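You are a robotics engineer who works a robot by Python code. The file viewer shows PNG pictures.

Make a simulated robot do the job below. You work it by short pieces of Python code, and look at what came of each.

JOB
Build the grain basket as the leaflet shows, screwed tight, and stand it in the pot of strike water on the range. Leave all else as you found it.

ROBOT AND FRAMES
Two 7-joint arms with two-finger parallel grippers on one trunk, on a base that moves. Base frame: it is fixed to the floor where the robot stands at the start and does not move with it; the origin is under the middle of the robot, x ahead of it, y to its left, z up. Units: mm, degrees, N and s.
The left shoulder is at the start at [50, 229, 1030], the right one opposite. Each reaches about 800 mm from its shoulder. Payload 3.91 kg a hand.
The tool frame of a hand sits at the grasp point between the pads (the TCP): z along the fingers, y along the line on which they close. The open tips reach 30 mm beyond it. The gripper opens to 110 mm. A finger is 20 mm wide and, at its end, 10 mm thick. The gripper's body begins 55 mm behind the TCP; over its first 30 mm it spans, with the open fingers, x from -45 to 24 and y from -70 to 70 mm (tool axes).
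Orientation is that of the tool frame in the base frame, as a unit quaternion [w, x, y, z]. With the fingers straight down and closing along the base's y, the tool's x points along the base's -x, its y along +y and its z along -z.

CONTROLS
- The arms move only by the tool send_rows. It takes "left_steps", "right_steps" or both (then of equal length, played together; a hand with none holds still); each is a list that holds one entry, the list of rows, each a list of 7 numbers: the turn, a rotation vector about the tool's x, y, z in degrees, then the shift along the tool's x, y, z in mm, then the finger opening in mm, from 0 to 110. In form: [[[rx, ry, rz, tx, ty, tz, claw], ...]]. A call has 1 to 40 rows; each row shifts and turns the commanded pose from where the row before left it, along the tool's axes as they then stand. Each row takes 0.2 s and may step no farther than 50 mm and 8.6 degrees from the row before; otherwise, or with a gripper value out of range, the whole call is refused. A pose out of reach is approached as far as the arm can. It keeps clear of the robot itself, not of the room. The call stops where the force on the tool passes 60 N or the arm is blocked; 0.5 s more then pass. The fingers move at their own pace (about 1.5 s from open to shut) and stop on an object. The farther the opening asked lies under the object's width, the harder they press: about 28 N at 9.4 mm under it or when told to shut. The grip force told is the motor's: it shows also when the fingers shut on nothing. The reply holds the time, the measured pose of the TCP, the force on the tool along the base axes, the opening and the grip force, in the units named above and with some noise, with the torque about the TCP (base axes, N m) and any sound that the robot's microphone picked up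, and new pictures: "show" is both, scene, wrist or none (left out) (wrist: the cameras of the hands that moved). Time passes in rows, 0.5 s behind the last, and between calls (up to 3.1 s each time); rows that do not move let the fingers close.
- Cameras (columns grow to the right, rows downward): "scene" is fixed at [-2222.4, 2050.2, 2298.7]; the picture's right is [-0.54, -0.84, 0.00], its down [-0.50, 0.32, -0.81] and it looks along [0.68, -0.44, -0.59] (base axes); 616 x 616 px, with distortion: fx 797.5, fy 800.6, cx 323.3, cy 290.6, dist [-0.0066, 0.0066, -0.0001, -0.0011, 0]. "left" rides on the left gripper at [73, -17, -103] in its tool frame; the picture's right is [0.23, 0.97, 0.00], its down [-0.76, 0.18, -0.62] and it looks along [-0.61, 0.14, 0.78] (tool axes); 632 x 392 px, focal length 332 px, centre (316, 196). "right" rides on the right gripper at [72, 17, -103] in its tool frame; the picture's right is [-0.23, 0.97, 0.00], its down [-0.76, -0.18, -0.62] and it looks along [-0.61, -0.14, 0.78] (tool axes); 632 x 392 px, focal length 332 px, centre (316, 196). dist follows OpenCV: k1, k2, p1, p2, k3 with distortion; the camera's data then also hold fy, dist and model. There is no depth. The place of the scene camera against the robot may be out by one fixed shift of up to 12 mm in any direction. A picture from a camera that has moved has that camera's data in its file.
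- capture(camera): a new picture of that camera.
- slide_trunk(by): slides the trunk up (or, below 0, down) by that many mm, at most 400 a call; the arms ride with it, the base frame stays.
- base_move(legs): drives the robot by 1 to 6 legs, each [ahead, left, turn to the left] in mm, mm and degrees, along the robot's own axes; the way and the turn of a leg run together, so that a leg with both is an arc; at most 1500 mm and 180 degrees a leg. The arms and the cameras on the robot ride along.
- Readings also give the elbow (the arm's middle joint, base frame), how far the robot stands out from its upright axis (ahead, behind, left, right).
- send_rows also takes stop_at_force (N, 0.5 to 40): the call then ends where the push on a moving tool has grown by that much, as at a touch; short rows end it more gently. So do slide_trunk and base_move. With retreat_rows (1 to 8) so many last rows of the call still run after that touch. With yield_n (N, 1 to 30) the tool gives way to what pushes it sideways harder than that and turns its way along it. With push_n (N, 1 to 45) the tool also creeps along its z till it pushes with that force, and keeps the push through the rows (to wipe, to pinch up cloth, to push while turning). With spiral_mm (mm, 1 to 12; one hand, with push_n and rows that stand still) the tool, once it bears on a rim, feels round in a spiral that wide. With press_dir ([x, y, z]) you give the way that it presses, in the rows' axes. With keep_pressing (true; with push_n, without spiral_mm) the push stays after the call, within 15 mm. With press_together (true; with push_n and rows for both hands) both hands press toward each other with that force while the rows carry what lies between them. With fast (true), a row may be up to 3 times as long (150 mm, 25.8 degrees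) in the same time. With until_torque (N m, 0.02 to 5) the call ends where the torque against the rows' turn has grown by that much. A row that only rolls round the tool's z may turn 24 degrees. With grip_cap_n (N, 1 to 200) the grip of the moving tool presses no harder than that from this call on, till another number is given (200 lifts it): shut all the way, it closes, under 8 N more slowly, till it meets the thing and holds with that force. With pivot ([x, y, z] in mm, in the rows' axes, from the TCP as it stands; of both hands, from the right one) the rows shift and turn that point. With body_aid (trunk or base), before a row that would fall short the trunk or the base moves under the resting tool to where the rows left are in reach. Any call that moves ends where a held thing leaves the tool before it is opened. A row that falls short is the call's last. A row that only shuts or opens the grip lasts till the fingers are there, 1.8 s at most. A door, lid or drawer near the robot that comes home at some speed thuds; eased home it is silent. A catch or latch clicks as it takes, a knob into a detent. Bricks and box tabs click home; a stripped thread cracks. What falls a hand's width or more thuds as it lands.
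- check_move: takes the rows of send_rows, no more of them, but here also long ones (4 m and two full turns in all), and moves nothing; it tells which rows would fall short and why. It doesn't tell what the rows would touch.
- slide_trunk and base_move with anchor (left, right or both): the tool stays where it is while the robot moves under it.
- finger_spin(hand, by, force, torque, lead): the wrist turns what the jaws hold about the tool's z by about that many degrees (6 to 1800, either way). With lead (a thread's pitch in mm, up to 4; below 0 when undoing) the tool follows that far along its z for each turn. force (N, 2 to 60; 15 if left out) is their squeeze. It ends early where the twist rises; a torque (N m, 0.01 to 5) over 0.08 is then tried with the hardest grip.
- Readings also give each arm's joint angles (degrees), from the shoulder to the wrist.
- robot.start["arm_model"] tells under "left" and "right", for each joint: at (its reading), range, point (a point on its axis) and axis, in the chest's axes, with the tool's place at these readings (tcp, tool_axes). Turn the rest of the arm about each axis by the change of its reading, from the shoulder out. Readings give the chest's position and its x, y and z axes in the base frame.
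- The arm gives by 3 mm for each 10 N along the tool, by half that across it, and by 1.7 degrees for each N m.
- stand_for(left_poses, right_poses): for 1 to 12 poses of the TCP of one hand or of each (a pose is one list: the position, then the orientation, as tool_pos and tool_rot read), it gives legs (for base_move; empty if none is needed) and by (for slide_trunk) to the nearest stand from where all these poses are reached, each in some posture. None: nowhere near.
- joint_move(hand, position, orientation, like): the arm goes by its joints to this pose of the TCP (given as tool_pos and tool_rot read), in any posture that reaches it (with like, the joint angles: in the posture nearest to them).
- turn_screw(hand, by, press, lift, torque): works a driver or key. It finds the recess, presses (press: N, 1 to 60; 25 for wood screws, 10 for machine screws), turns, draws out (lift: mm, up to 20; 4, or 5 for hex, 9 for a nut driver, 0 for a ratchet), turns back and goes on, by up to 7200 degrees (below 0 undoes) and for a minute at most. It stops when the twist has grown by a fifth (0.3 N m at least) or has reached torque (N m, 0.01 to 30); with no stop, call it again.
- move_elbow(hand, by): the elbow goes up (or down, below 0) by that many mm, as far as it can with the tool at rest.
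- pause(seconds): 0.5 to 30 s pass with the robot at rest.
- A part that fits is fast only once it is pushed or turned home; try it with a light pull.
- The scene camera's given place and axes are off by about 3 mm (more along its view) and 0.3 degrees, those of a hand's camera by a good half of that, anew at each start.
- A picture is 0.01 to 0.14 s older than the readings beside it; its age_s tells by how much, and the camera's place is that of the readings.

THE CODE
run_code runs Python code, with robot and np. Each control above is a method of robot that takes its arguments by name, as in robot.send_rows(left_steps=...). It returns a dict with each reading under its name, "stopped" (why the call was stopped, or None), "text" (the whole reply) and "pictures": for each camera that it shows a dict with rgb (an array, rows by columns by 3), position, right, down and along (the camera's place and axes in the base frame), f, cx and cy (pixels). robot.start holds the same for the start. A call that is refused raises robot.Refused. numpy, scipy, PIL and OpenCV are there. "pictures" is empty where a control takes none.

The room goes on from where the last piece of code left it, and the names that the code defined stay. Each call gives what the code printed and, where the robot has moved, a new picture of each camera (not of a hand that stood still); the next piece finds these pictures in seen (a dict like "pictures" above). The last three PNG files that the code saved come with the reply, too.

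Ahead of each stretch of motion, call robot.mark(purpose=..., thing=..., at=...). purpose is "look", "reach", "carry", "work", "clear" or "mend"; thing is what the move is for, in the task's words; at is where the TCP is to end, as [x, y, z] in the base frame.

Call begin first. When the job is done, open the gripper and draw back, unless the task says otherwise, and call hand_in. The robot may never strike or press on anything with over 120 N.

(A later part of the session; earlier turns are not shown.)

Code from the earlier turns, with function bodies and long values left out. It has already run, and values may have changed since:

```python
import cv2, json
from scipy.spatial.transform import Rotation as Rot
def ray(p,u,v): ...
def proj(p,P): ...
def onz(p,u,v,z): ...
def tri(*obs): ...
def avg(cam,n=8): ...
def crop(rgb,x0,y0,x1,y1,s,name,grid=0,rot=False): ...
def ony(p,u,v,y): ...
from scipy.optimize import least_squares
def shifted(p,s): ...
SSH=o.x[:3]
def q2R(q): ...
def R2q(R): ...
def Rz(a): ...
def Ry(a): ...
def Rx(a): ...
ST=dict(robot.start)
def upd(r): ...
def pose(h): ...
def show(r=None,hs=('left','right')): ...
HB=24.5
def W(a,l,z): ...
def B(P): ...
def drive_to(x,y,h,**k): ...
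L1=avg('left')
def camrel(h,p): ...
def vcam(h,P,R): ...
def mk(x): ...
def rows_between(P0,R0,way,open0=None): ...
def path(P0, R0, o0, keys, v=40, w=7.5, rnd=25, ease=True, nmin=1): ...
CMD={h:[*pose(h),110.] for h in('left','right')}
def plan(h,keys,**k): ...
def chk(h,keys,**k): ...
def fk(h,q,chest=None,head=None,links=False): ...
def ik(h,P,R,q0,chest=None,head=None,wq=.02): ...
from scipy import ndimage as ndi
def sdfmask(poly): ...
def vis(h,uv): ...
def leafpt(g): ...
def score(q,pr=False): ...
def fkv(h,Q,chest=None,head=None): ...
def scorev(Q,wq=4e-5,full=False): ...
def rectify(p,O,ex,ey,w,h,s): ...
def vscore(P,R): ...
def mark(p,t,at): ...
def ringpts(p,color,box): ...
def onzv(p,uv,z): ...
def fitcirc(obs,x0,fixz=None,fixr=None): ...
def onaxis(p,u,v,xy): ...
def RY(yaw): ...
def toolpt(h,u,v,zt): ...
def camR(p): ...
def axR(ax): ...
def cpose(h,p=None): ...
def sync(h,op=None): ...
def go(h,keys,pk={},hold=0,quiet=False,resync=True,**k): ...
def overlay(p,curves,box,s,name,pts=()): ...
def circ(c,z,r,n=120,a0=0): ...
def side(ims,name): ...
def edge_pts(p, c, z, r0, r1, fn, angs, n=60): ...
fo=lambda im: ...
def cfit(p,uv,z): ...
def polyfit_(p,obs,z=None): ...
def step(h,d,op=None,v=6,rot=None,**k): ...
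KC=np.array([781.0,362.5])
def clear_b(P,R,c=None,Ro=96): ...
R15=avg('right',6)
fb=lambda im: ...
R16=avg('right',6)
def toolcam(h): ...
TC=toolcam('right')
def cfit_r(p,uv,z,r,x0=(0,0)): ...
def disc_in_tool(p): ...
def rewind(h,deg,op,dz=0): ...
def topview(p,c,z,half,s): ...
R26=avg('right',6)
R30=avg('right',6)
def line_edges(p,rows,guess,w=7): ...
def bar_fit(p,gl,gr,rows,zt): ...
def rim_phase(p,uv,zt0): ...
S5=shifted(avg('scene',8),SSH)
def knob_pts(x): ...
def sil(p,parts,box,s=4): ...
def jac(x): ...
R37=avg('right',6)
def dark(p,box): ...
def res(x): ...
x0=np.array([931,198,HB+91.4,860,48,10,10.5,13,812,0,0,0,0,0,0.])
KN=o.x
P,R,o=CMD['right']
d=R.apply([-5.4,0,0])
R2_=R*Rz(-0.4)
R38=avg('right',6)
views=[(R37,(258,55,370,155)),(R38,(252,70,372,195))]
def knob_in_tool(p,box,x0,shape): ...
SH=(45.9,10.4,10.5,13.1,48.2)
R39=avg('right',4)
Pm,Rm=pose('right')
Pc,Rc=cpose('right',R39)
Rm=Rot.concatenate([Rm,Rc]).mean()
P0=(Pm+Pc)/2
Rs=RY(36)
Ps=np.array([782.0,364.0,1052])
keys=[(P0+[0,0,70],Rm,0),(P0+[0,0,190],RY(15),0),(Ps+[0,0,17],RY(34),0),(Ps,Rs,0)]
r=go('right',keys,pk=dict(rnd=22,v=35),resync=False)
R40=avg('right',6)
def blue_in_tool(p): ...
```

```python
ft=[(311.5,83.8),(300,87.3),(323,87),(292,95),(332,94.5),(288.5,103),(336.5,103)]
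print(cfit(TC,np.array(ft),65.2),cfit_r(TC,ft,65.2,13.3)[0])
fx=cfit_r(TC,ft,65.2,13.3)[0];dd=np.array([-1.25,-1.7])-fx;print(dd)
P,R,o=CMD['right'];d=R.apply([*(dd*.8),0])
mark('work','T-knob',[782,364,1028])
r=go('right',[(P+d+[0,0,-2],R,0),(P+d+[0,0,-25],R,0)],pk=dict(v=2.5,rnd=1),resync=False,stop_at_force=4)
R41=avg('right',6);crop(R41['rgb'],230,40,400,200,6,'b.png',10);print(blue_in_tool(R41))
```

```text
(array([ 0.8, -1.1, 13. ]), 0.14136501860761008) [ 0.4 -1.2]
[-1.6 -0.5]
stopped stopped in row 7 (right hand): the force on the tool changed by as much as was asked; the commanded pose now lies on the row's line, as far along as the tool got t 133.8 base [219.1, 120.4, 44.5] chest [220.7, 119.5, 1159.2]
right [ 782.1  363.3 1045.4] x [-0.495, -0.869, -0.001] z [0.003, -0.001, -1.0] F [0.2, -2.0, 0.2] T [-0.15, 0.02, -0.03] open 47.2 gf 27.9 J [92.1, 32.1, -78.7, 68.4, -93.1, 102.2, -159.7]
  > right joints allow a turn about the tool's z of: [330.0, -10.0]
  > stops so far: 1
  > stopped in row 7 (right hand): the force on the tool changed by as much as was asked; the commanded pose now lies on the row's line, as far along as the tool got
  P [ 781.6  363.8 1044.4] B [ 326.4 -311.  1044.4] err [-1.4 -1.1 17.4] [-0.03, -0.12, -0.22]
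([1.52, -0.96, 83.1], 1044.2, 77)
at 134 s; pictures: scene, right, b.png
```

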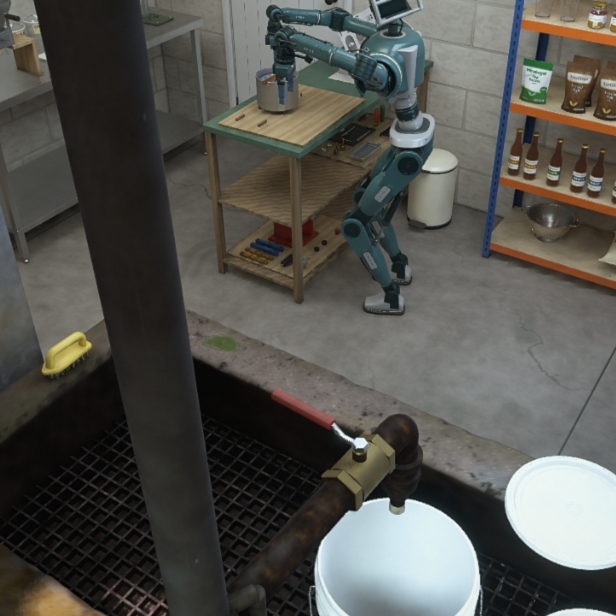

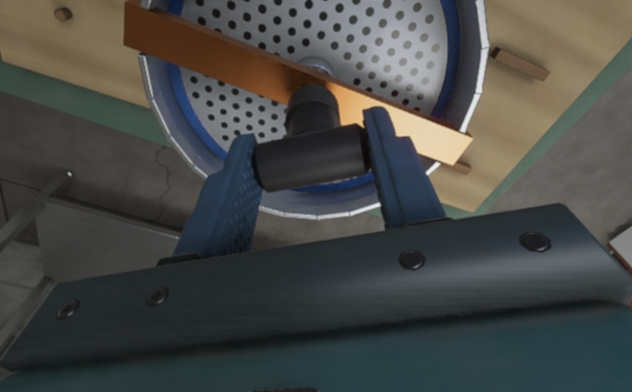

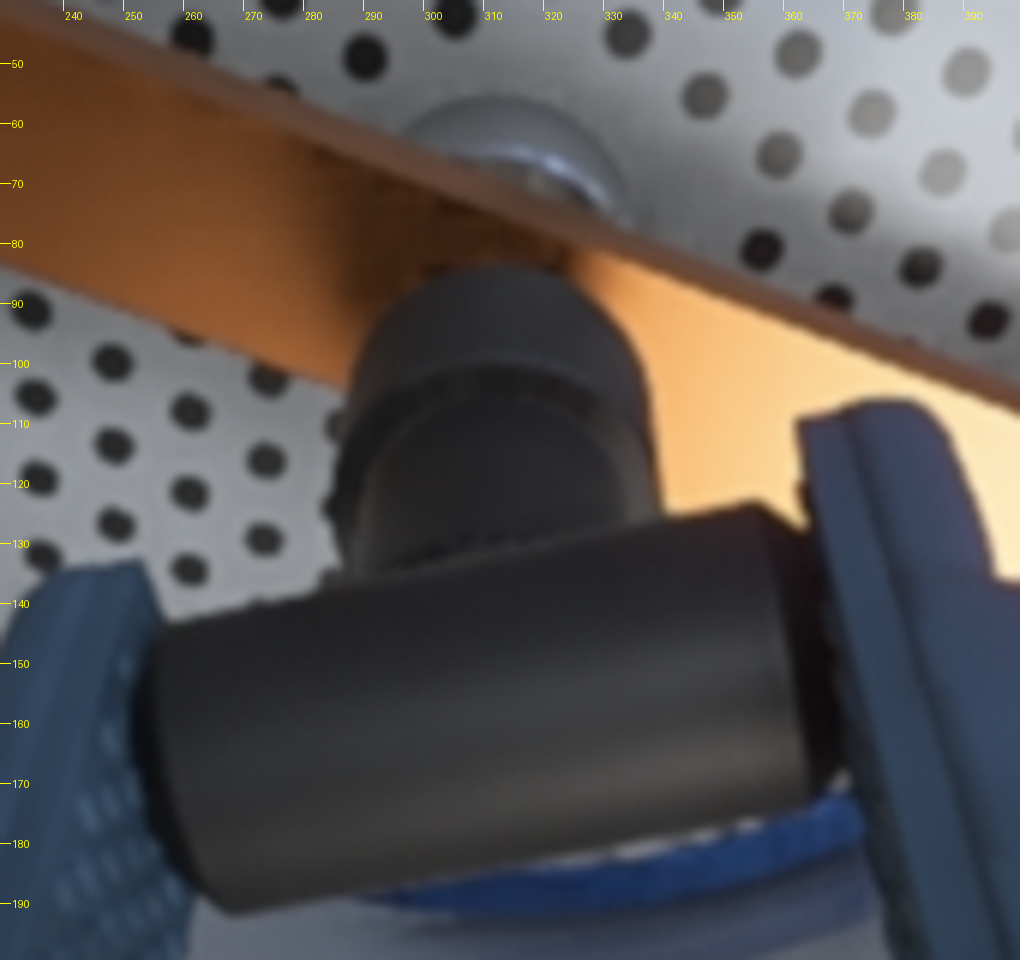

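```python
P,R,o=CMD['right'];d=R.apply([0.8,0.1,0])
r=go('right',[(P+d,R,0),(P+d+[0,0,-16],R,0)],pk=dict(v=2,rnd=.5),resync=False,stop_at_force=5)
R42=avg('right',6);crop(R42['rgb'],230,40,400,200,6,'b.png',10);print(blue_in_tool(R42))
```

```text
stopped stopped in row 4 (right hand): the force on the tool changed by as much as was asked; the commanded pose now lies on the row's line, as far along as the tool got t 135.2 base [219.1, 120.4, 44.5] chest [220.8, 119.5, 1159.1]
right [ 782.1  362.7 1043.4] x [-0.494, -0.87, -0.001] z [0.003, -0.001, -1.0] F [-1.3, -1.8, -0.9] T [-0.12, 0.1, 0.0] open 47.2 gf 28.3 J [92.0, 32.1, -78.7, 68.4, -93.1, 102.2, -159.7]
  > right joints allow a turn about the tool's z of: [330.0, -10.0]
  > stops so far: 1
  > stopped in row 4 (right hand): the force on the tool changed by as much as was asked; the commanded pose now lies on the row's line, as far along as the tool got
  P [ 783.1  363.8 1044.5] B [ 327.8 -311.6 1044.5] err [ 2.   0.6 16.1] [-0.1, -0.14, -0.02]
([1.05, -1.03, 83.1], 1043.3, 73)
at 135 s; pictures: scene, b.png
```

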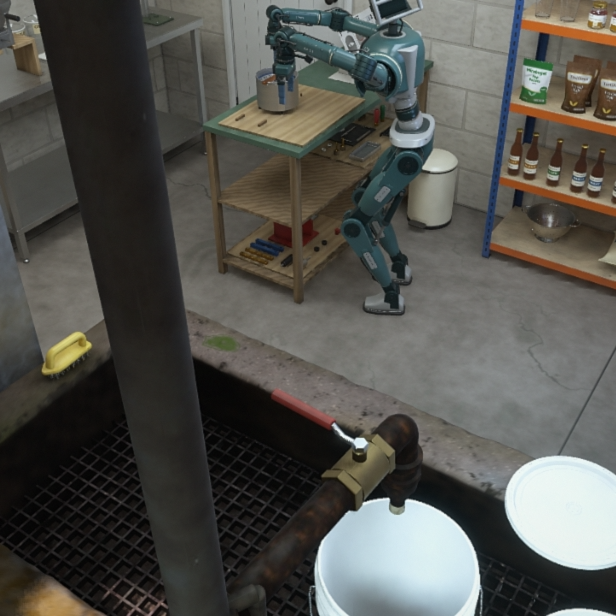

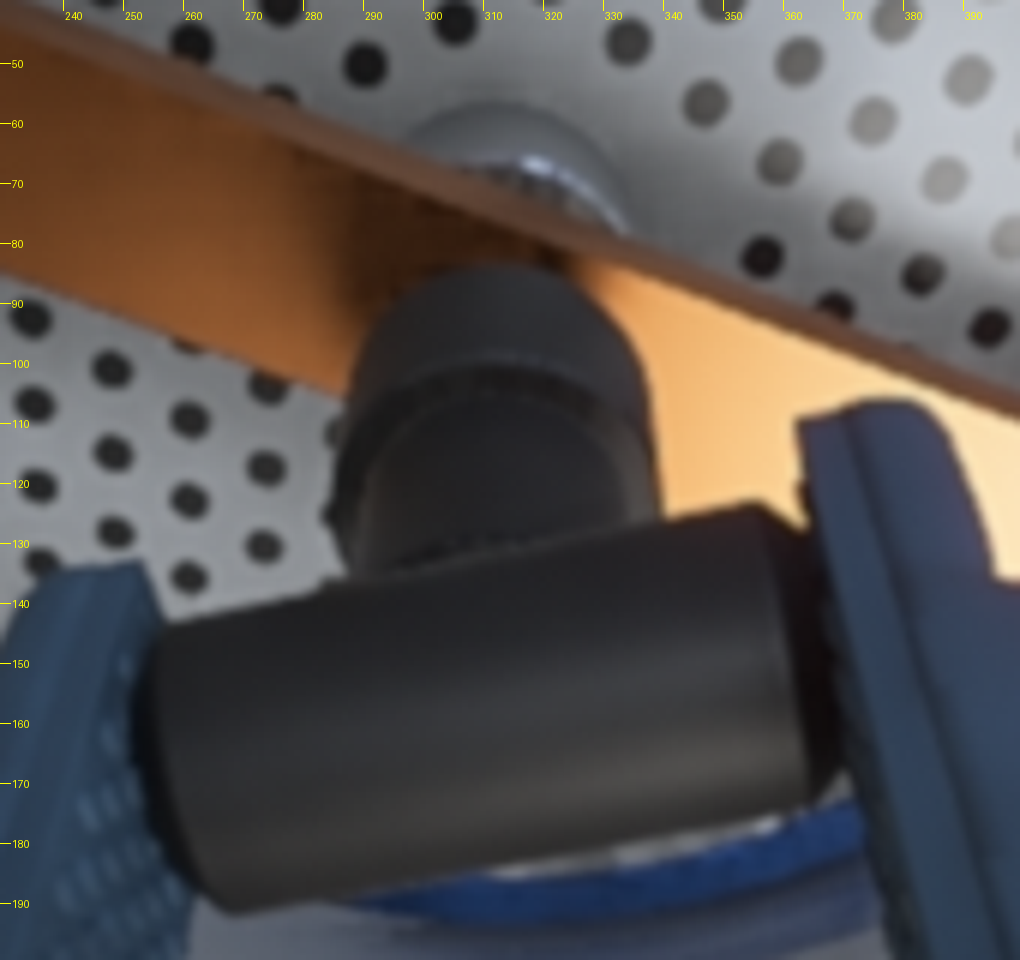

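```python
r=upd(robot.send_rows(right_steps=[[[0,0,0,0.9,0,0,0]]+[[0,0,0,0,0,0,0]]*7],push_n=7));show(r,('right',));sync('right',0)
R43=avg('right',6);crop(R43['rgb'],230,40,400,200,6,'b.png',10);print(blue_in_tool(R43))
```

```text
stopped None t 137.0 base [219.1, 120.4, 44.5] chest [220.3, 119.3, 1159.2]
right [ 782.8  362.6 1036.4] x [-0.494, -0.87, -0.002] z [0.002, 0.001, -1.0] F [-1.5, -2.6, 5.1] T [-0.09, 0.09, 0.01] open 47.2 gf 27.5 J [91.1, 32.6, -78.8, 69.2, -93.5, 101.2, -159.5]
  > right joints allow a turn about the tool's z of: [330.0, -10.0]
  > stops so far: 1
([1.06, -1.02, 83.1], 1035.5, 80)
at 137 s; pictures: scene, right, b.png
```

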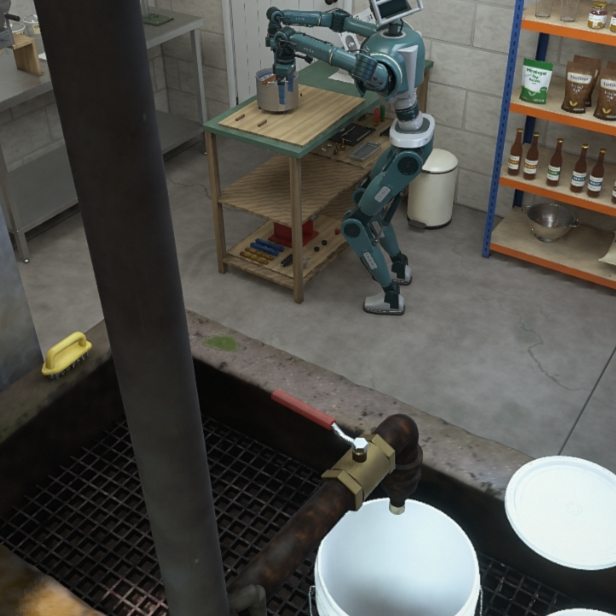

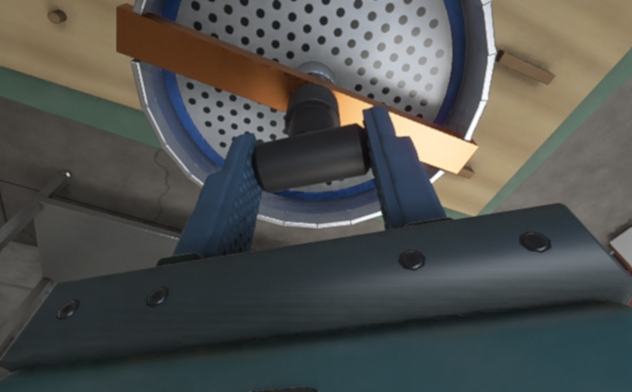

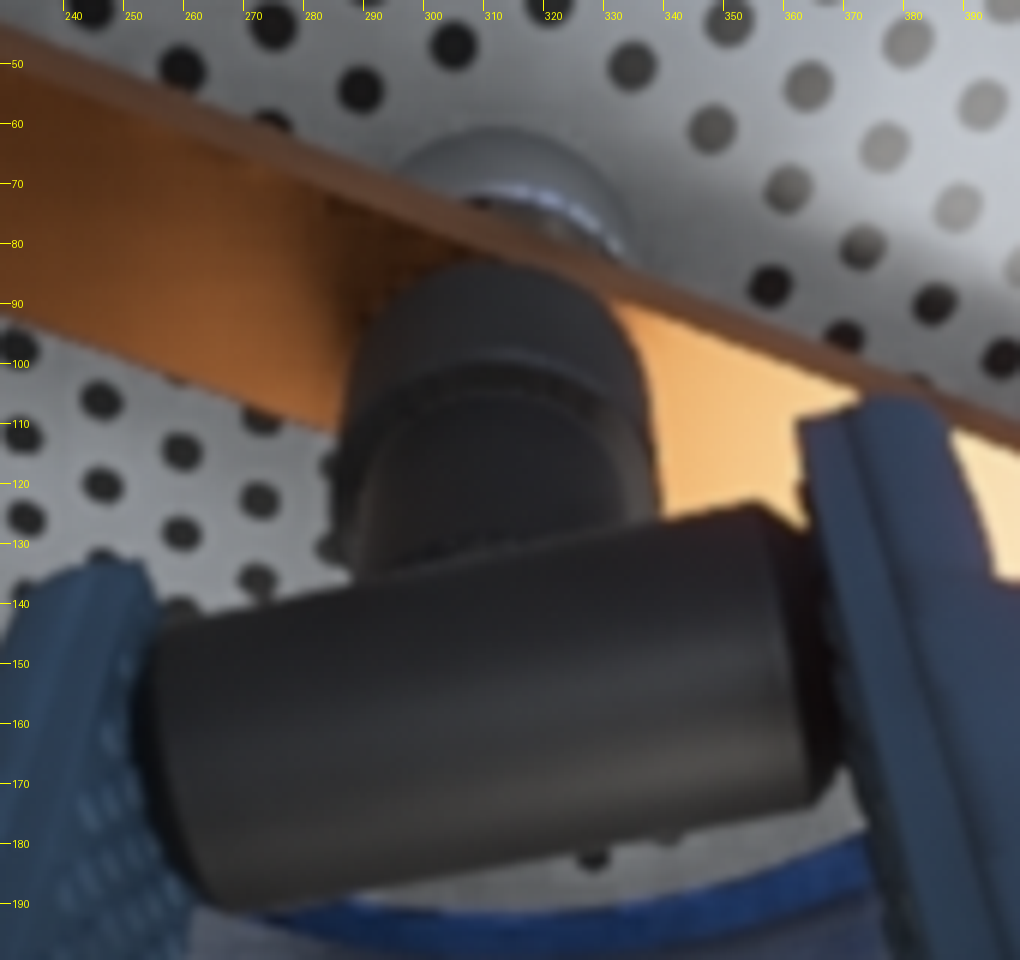

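```python
r=upd(robot.send_rows(right_steps=[[[0,0,8,0.5,0,0,0]]+[[0,0,20.8,0,0,0,0]]*15],push_n=7,until_torque=0.3));show(r,('right',))
pb=avg('right',4);print(blue_in_tool(pb))
if not r['stopped']:
    r=rewind('right',180,64,dz=-2.0)
    pa=avg('right',4);print(blue_in_tool(pa))
    side([overlay(p,[],(230,40,400,200),4,None) for p in(pb,pa)],'b.png')
```

```text
stopped None t 141.0 base [219.1, 120.4, 44.5] chest [220.7, 119.6, 1159.2]
right [ 783.2  362.2 1034. ] x [0.183, -0.983, -0.001] z [0.001, 0.002, -1.0] F [1.5, 0.1, 6.1] T [-0.24, 0.15, 0.03] open 47.3 gf 27.9 J [86.2, 31.6, -70.0, 69.3, -99.8, 105.4, 159.8]
  > right joints allow a turn about the tool's z of: [10.0, -330.0]
  > stops so far: 1
([0.85, -1.07, 83.1], 1034.3, 91)
stopped None t 144.4 base [219.1, 120.4, 44.5] chest [220.9, 119.7, 1159.2]
right [ 783.3  362.8 1033.5] x [-0.179, 0.984, 0.005] z [0.002, 0.006, -1.0] F [-0.1, 0.5, -0.2] T [0.02, -0.02, 0.01] open 47.3 gf 27.8 J [89.1, 32.6, -75.8, 69.7, -95.7, 102.2, -19.6]
  > right joints allow a turn about the tool's z of: [190.0, -150.0]
  > stops so far: 1
([2.04, -0.86, 83.1], 1032.1, 94)
at 144 s; pictures: scene, right, b.png
```

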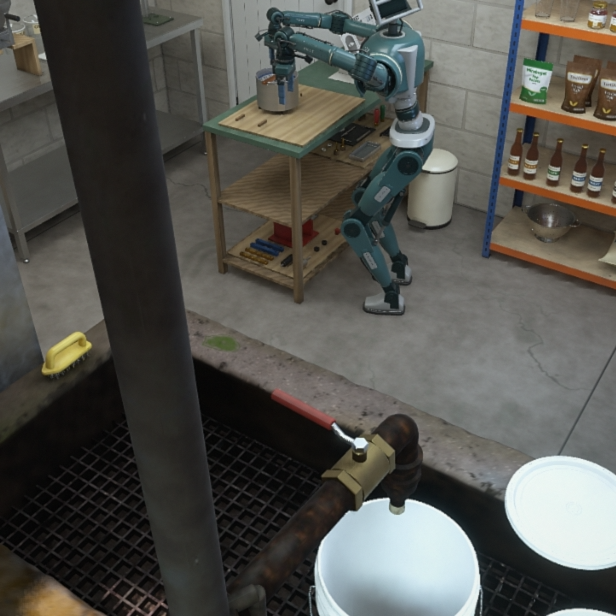

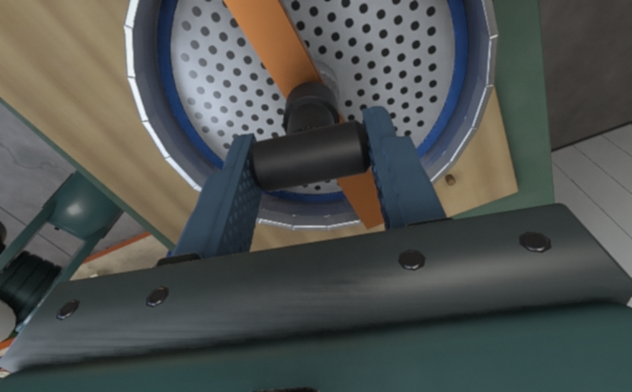

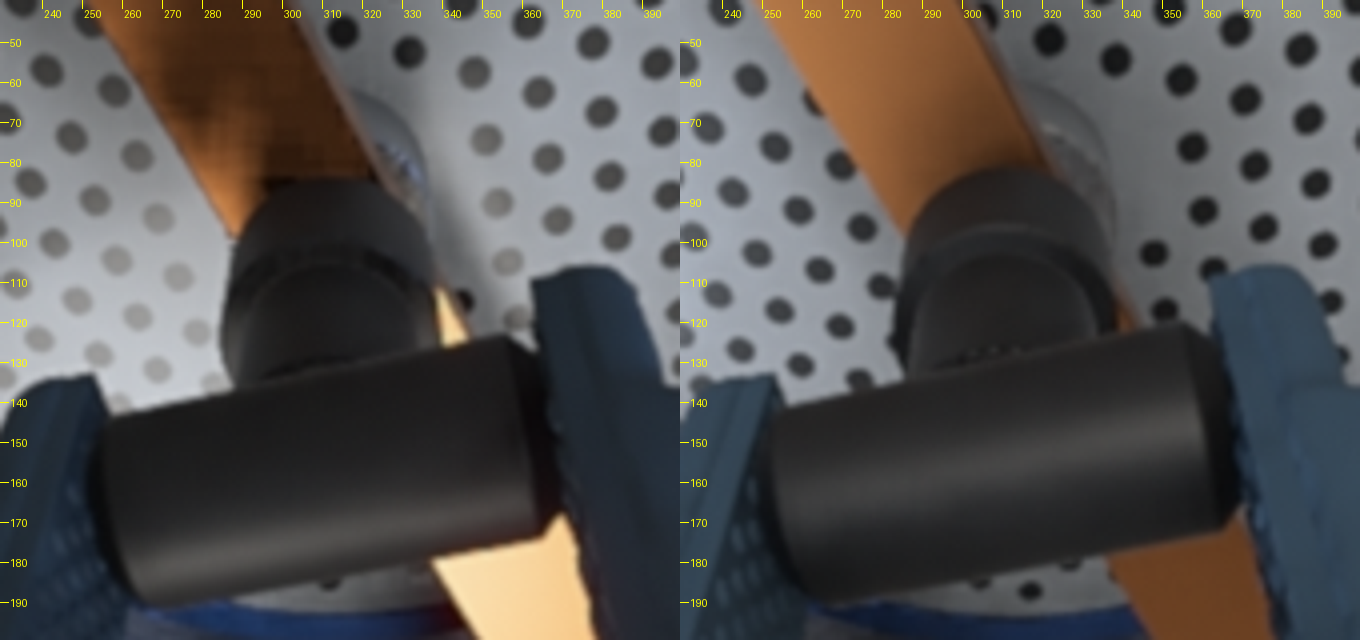

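```python
def brief(r): print(r['stopped'],ST['right_tool_pos'],ST['right_contact_force'],ST['right_torque'],ST['right_opening'],ST['right_joint angles'][5:],[l for l in r['text'].split('\n') if 'sound' in l or 'heard' in l])
for i in range(9):
    r=upd(robot.send_rows(right_steps=[[[0,0,20,0,0,0,0]]*9],push_n=8,until_torque=0.3));brief(r)
    pb=avg('right',2);print('   ',blue_in_tool(pb))
    if r['stopped']: break
    rows=[[0,0,0,0,0,0,64]]+[[0,0,-22.5,0,0,-2.6/8,64]]*8+[[0,0,0,0,0,0,0]]
    r=upd(robot.send_rows(right_steps=[rows]));brief(r)
    if r['stopped'] or abs(ST['right_opening']-47.3)>1.5: break
show(r,('right',))
pb=avg('right',6);crop(pb['rgb'],230,40,400,200,6,'b.png',10)
S6=shifted(avg('scene',8),SSH);side([overlay(p,[],(250,55,310,120),9,None) for p in(S5,S6)],'a.png')
```

```text
None [780.5, 364.4, 1031.6] [2.5, 6.3, 9.0] [-0.15, 0.08, 0.03] 47.3 [105.2, 159.8] []
    ([3.11, -1.43, 83.1], 1031.5, 92)
None [783.4, 361.8, 1028.9] [-1.0, 0.7, -0.4] [0.01, -0.03, -0.02] 47.4 [102.0, -19.7] []
None [781.2, 364.2, 1028.8] [-0.2, 5.7, 6.6] [-0.11, 0.08, 0.05] 47.4 [105.1, 159.8] []
    ([2.63, -1.3, 83.1], 1028.0, 90)
None [783.1, 360.9, 1026.2] [0.4, 0.3, 0.2] [-0.14, 0.14, -0.03] 47.4 [101.8, -19.7] []
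None [781.8, 364.2, 1025.8] [1.6, 6.1, 7.6] [-0.2, 0.14, 0.05] 47.4 [104.8, 159.6] []
    ([3.4, -1.18, 83.1], 1025.3, 90)
None [782.1, 361.1, 1022.5] [-0.2, 0.3, 0.8] [0.02, 0.04, -0.01] 47.4 [101.4, -19.7] []
None [782.3, 363.7, 1021.7] [1.5, 5.9, 9.9] [-0.19, 0.09, 0.02] 47.4 [104.7, 159.7] []
    ([3.03, -1.23, 83.1], 1022.1, 90)
None [781.6, 361.2, 1019.4] [0.2, 0.2, 0.7] [-0.02, 0.01, 0.01] 47.4 [101.2, -19.6] []
None [781.5, 365.5, 1019.1] [2.3, 6.9, 8.1] [-0.18, 0.12, 0.05] 47.4 [104.4, 159.6] []
    ([3.0, -1.16, 83.1], 1019.0, 89)
None [782.1, 361.4, 1017.8] [0.0, -0.4, 0.1] [0.0, 0.02, -0.04] 47.4 [100.8, -19.4] []
None [782.0, 363.9, 1016.7] [1.7, 5.0, 6.2] [-0.14, 0.05, 0.03] 47.4 [104.2, 159.6] []
    ([3.14, -1.2, 83.1], 1016.1, 88)
None [782.3, 362.8, 1014.2] [0.3, 0.2, 0.2] [0.0, 0.0, -0.03] 47.4 [100.5, -19.5] []
stopped in row 5 (right hand): the torque grew by the amount asked; the commanded pose is now the measured one [782.1, 362.8, 1013.0] [-0.6, 1.2, 0.1] [0.0, 0.11, -0.57] 47.4 [101.8, 51.9] []
    ([1.72, -0.94, 83.1], 1013.5, 77)
stopped stopped in row 5 (right hand): the torque grew by the amount asked; the commanded pose is now the measured one t 180.7 base [219.1, 120.4, 44.5] chest [220.6, 119.7, 1159.1]
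right [ 782.1  362.8 1013. ] x [0.875, 0.484, 0.006] z [0.005, 0.003, -1.0] F [-0.6, 1.2, 0.1] T [0.0, 0.11, -0.57] open 47.4 gf 27.4 J [85.7, 32.5, -73.7, 70.3, -98.7, 101.8, 51.9]
  > right joints allow a turn about the tool's z of: [120.0, -220.0]
  > stops so far: 1
  > stopped in row 5 (right hand): the torque grew by the amount asked; the commanded pose is now the measured one
at 181 s; pictures: scene, right, b.png, a.png
```

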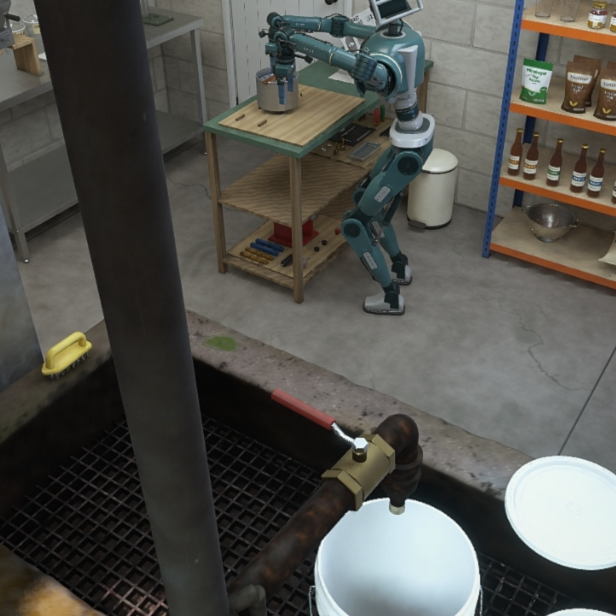

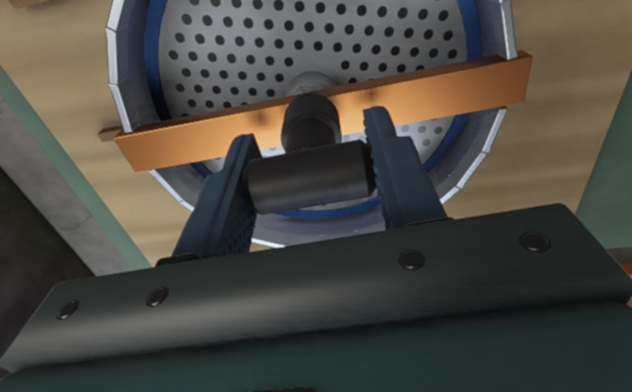

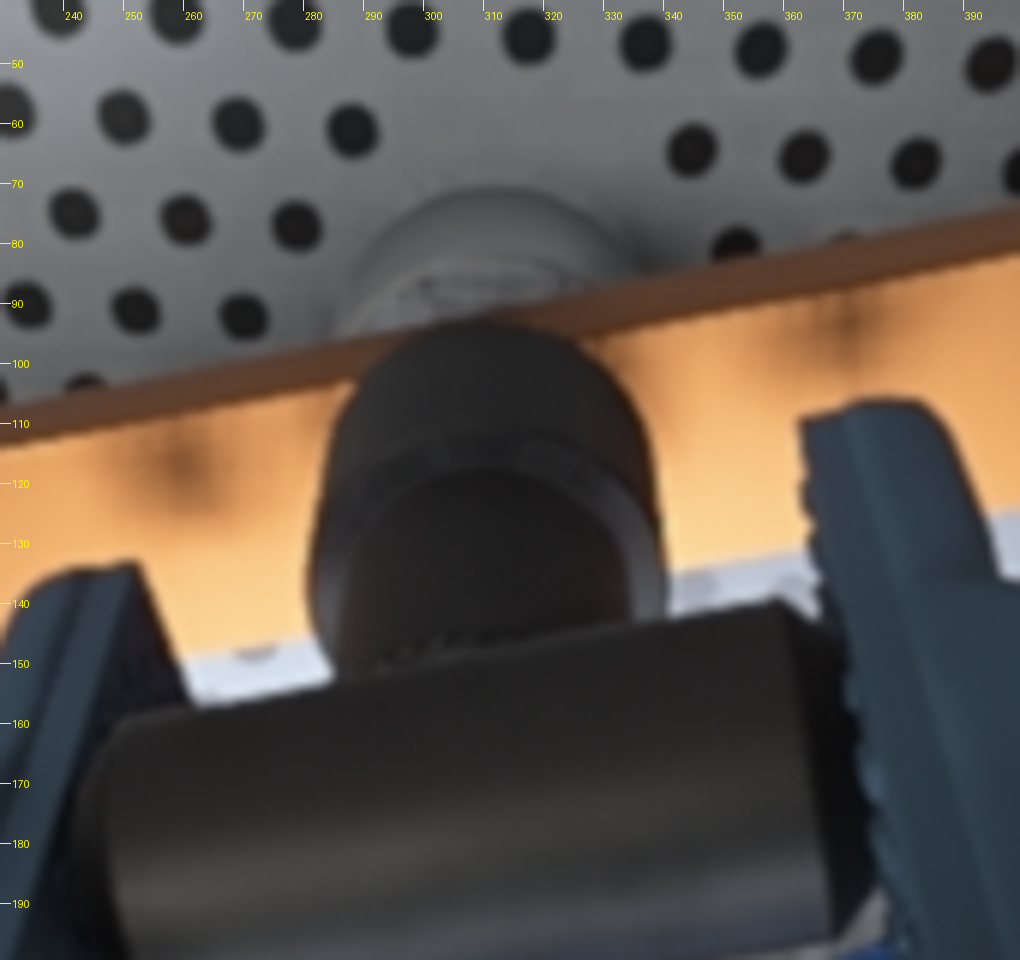

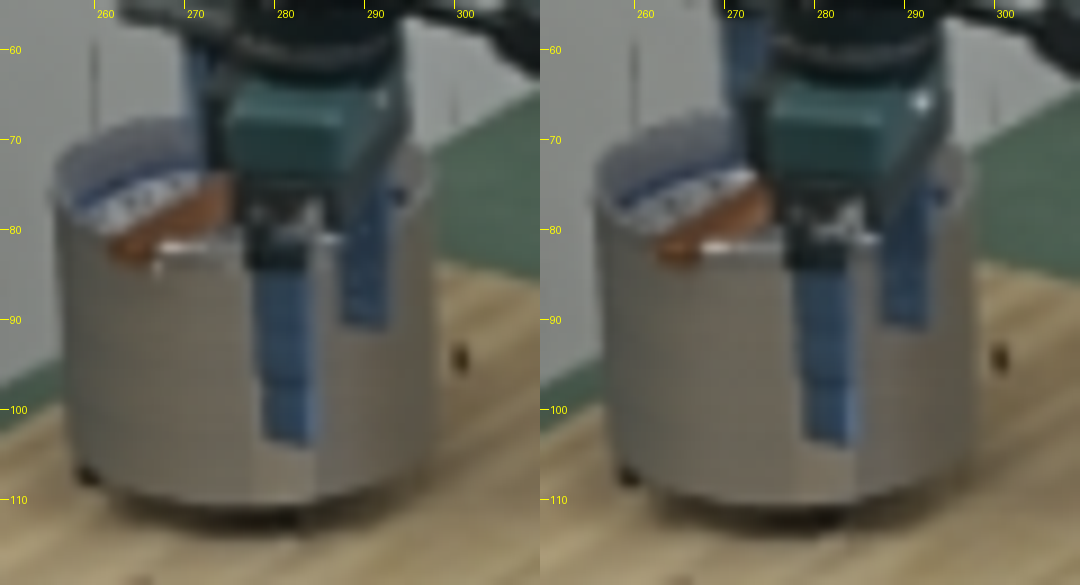

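```python
pa=pb
r=upd(robot.send_rows(right_steps=[[[0,0,0,0,0,0,0]]*2+[[0,0,1.2,0,0,0,0]]*7],push_n=10));show(r,('right',))
pb=avg('right',6);print(blue_in_tool(pb))
def barang(p):
    im=p['rgb'].astype(float);f=im[...,0]-im[...,2];pts=[]
    for u in list(range(150,230,4))+list(range(400,500,4)):
        v0=int(113.5+(u-230)*(81.5-113.5)/170);s=ndi.gaussian_filter1d(f[max(v0-14,0):v0+14,u],1);g_=np.gradient(s);i=np.argmax(g_[1:-1])+1
        pts.append((u,max(v0-14,0)+i+.5*(g_[i-1]-g_[i+1])/(g_[i-1]-2*g_[i]+g_[i+1])))
    pts=np.array(pts);c=least_squares(lambda c:np.polyval(c,pts[:,0])-pts[:,1],[-.19,157],loss='cauchy').x
    q=onzv(TC,np.array([[150,np.polyval(c,150)],[500,np.polyval(c,500)]]),50);return np.degrees(np.arctan2(*(q[1]-q[0])[[1,0]]))
print(barang(pa),barang(pb))
side([overlay(p,[],(90,30,550,240),2,None) for p in(pa,)],'a.png');side([overlay(p,[],(90,30,550,240),2,None) for p in(pb,)],'b.png')
```

```text
stopped None t 182.8 base [219.1, 120.4, 44.5] chest [220.3, 119.2, 1159.2]
right [ 783.   362.  1013.2] x [0.917, 0.398, 0.013] z [0.014, 0.001, -1.0] F [2.3, -0.2, 10.9] T [0.09, 0.05, 0.93] open 47.7 gf 27.8 J [85.5, 32.4, -73.5, 70.4, -99.1, 101.7, 57.4]
  > right joints allow a turn about the tool's z of: [110.0, -230.0]
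  > stops so far: 1
([1.08, -0.98, 83.1], 1012.8, 81)
91.85446628816422 87.2452541186733
at 183 s; pictures: scene, right, a.png, b.png
```

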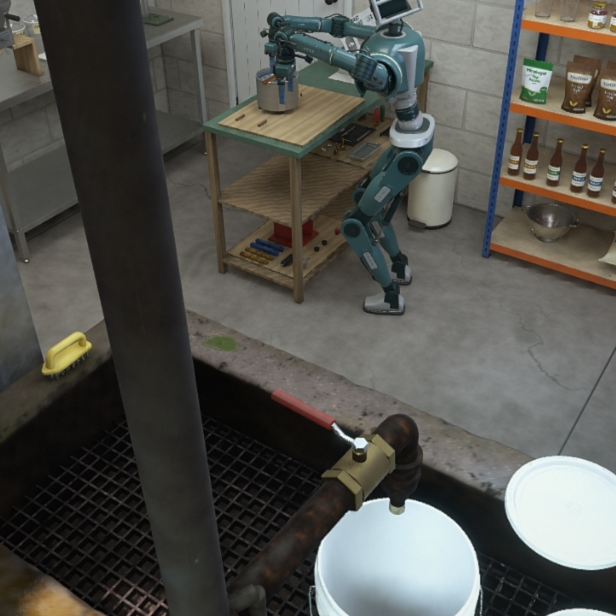

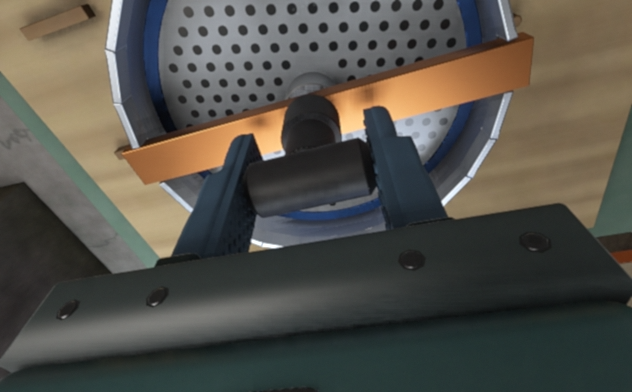

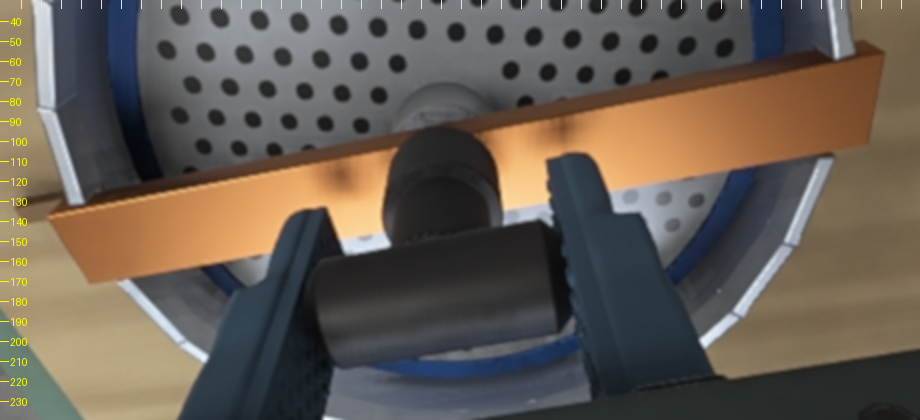

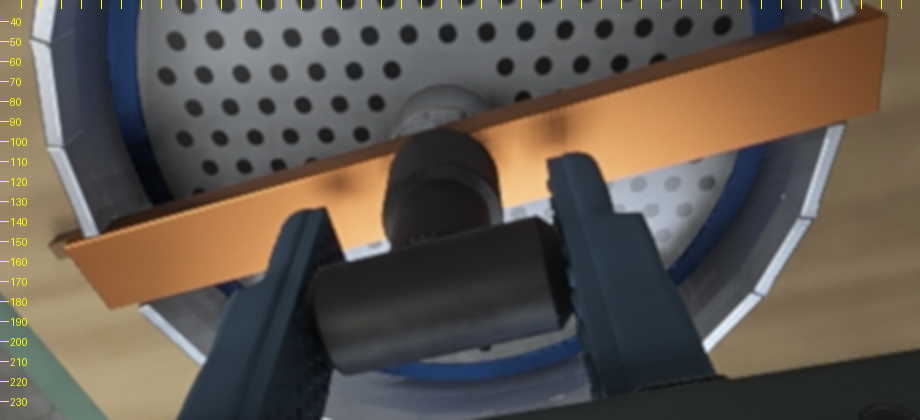

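```python
r=upd(robot.send_rows(right_steps=[[[0,0,-1.0,0,0,-1.6,0],[0,0,-1.0,0,0,-1.6,0]]]));show(r,('right',))
L4=avg('left',6)
crop(L4['rgb'],380,0,632,392,3,'a.png',20)
crop(R26['rgb'],0,200,200,392,4,'b.png',20)
for n,p,uv in(('dark corner',L4,(480,101)),('dark e1',L4,(582,0)),('dark e2',L4,(527,152)),('range L',L4,(513,172)),('range R',L4,(402,260)),('range R L1',L1,(552,207)),('range L1',L1,(632,112)),('dark R30',R30,(46,183)),('dark R30b',R30,(0,194)),('dark R30c',R30,(130,268))):
    print(n,[B(onz(p,*uv,z)).round().tolist() for z in(0,60,400,800)])
print(tri((L4,480,101),(R30,46,183)),tri((L1,552,207),(R26,87,273)))
```

```text
stopped None t 183.5 base [219.0, 120.4, 44.5] chest [220.5, 119.4, 1159.1]
right [ 783.   362.  1013.2] x [0.918, 0.396, 0.013] z [0.014, 0.001, -1.0] F [-0.3, -0.6, 2.9] T [0.16, -0.09, -0.03] open 47.7 gf 28.2 J [85.6, 32.5, -73.5, 70.5, -99.0, 101.7, 57.6]
  > right joints allow a turn about the tool's z of: [120.0, -230.0]
  > stops so far: 1
dark corner [[-90.0, 1038.0, 0.0], [-94.0, 998.0, 60.0], [-116.0, 774.0, 400.0], [-143.0, 510.0, 800.0]]
dark e1 [[-513.0, 1040.0, 0.0], [-497.0, 1000.0, 60.0], [-407.0, 775.0, 400.0], [-301.0, 511.0, 800.0]]
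dark e2 [[-47.0, 1404.0, 0.0], [-53.0, 1348.0, 60.0], [-87.0, 1026.0, 400.0], [-126.0, 648.0, 800.0]]
range L [[56.0, 1445.0, 0.0], [45.0, 1386.0, 60.0], [-16.0, 1054.0, 400.0], [-88.0, 663.0, 800.0]]
range R [[804.0, 1436.0, 0.0], [758.0, 1377.0, 60.0], [498.0, 1048.0, 400.0], [193.0, 660.0, 800.0]]
range R L1 [[822.0, 1456.0, 0.0], [784.0, 1390.0, 60.0], [567.0, 1018.0, 400.0], [313.0, 581.0, 800.0]]
range L1 [[300.0, 1446.0, 0.0], [286.0, 1381.0, 60.0], [208.0, 1012.0, 400.0], [116.0, 577.0, 800.0]]
dark R30 [[-84.0, 1039.0, 0.0], [-64.0, 970.0, 60.0], [52.0, 575.0, 400.0], [188.0, 110.0, 800.0]]
dark R30b [[-71.0, 1242.0, -0.0], [-52.0, 1160.0, 60.0], [60.0, 696.0, 400.0], [191.0, 149.0, 800.0]]
dark R30c [[-566.0, 1035.0, 0.0], [-516.0, 966.0, 60.0], [-235.0, 572.0, 400.0], [96.0, 110.0, 800.0]]
(array([-157.2, 1424.8,   -6. ]), [2.5, 2.5]) (array([ 392. , 1078.9,  723.6]), [116.1, 116.1])
at 183 s; pictures: scene, a.png, b.png
```

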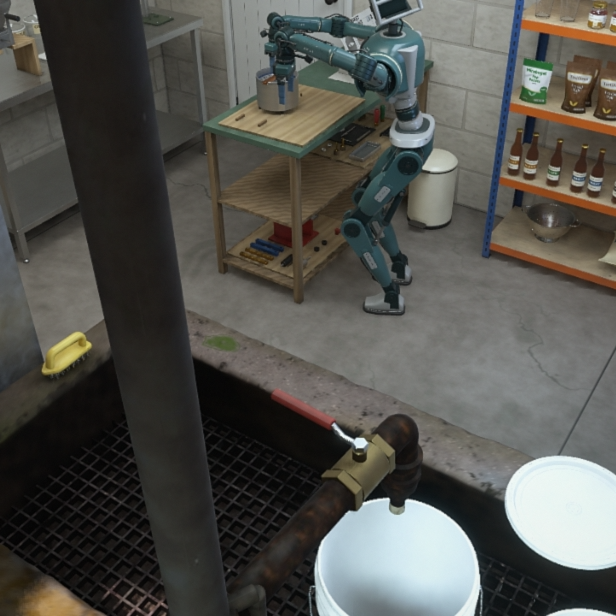

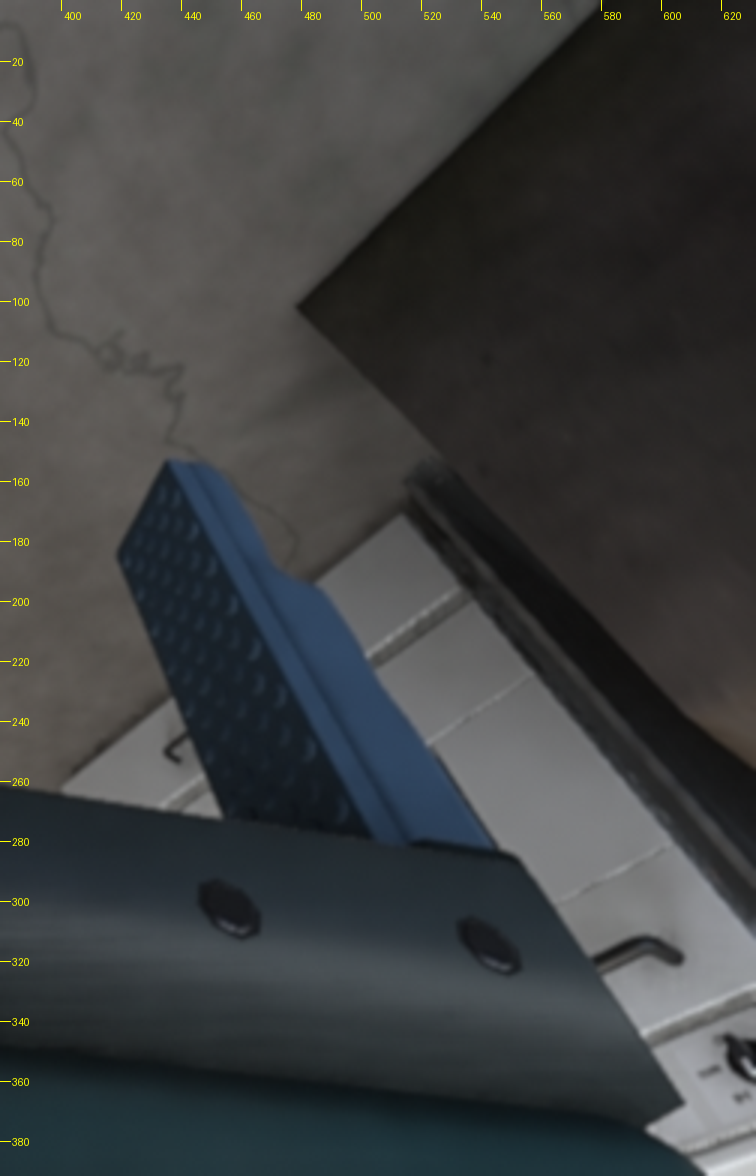

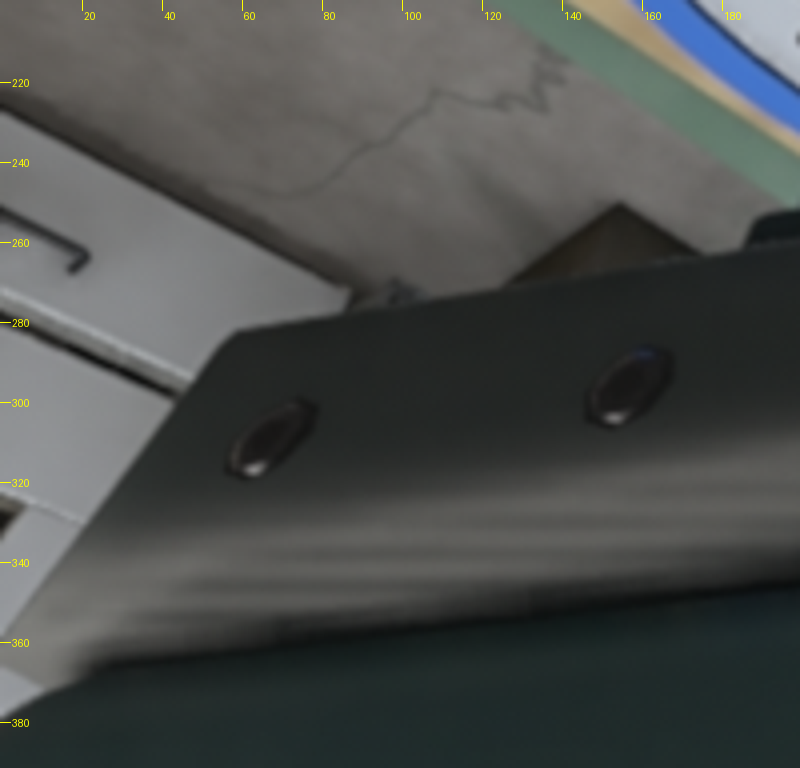

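```python
pa=avg('right',4)
Pm,Rm=pose('right');Pc,Rc=cpose('right',pa);Rm=Rot.concatenate([Rm,Rc]).mean();P0=(Pm+Pc)/2;CMD['right']=[P0,Rm,0]
mark('carry','grain basket',[*P0[:2],1045])
r=go('right',[(P0+[0,0,32],Rm,0)],pk=dict(v=6),hold=3,resync=False)
pb=avg('right',4);print(blue_in_tool(pa),blue_in_tool(pb))
S7=shifted(avg('scene',8),SSH);side([overlay(p,[],(250,55,310,120),9,None) for p in(S6,S7)],'a.png')
side([overlay(p,[],(230,40,400,240),4,None) for p in(pa,pb)],'b.png')
```

```text
stopped None t 186.3 base [219.1, 120.4, 44.5] chest [221.4, 120.5, 1158.3]
right [ 781.5  363.1 1042. ] x [0.913, 0.407, 0.003] z [0.005, -0.003, -1.0] F [-0.2, -0.3, -16.6] T [-0.01, 0.06, 0.02] open 47.7 gf 28.1 J [88.6, 31.7, -72.6, 69.3, -97.6, 105.0, 56.9]
  > right joints allow a turn about the tool's z of: [110.0, -230.0]
  > stops so far: 1
  P [ 781.3  364.1 1043.3] B [ 326.3 -310.6 1043.3] err [-1.   1.  -1.8] [-0.09, 0.49, 0.62]
([1.1, -1.0, 83.1], 1012.8, 80) ([0.71, 0.96, 83.1], 1038.8, 4)
at 186 s; pictures: scene, right, a.png, b.png
```

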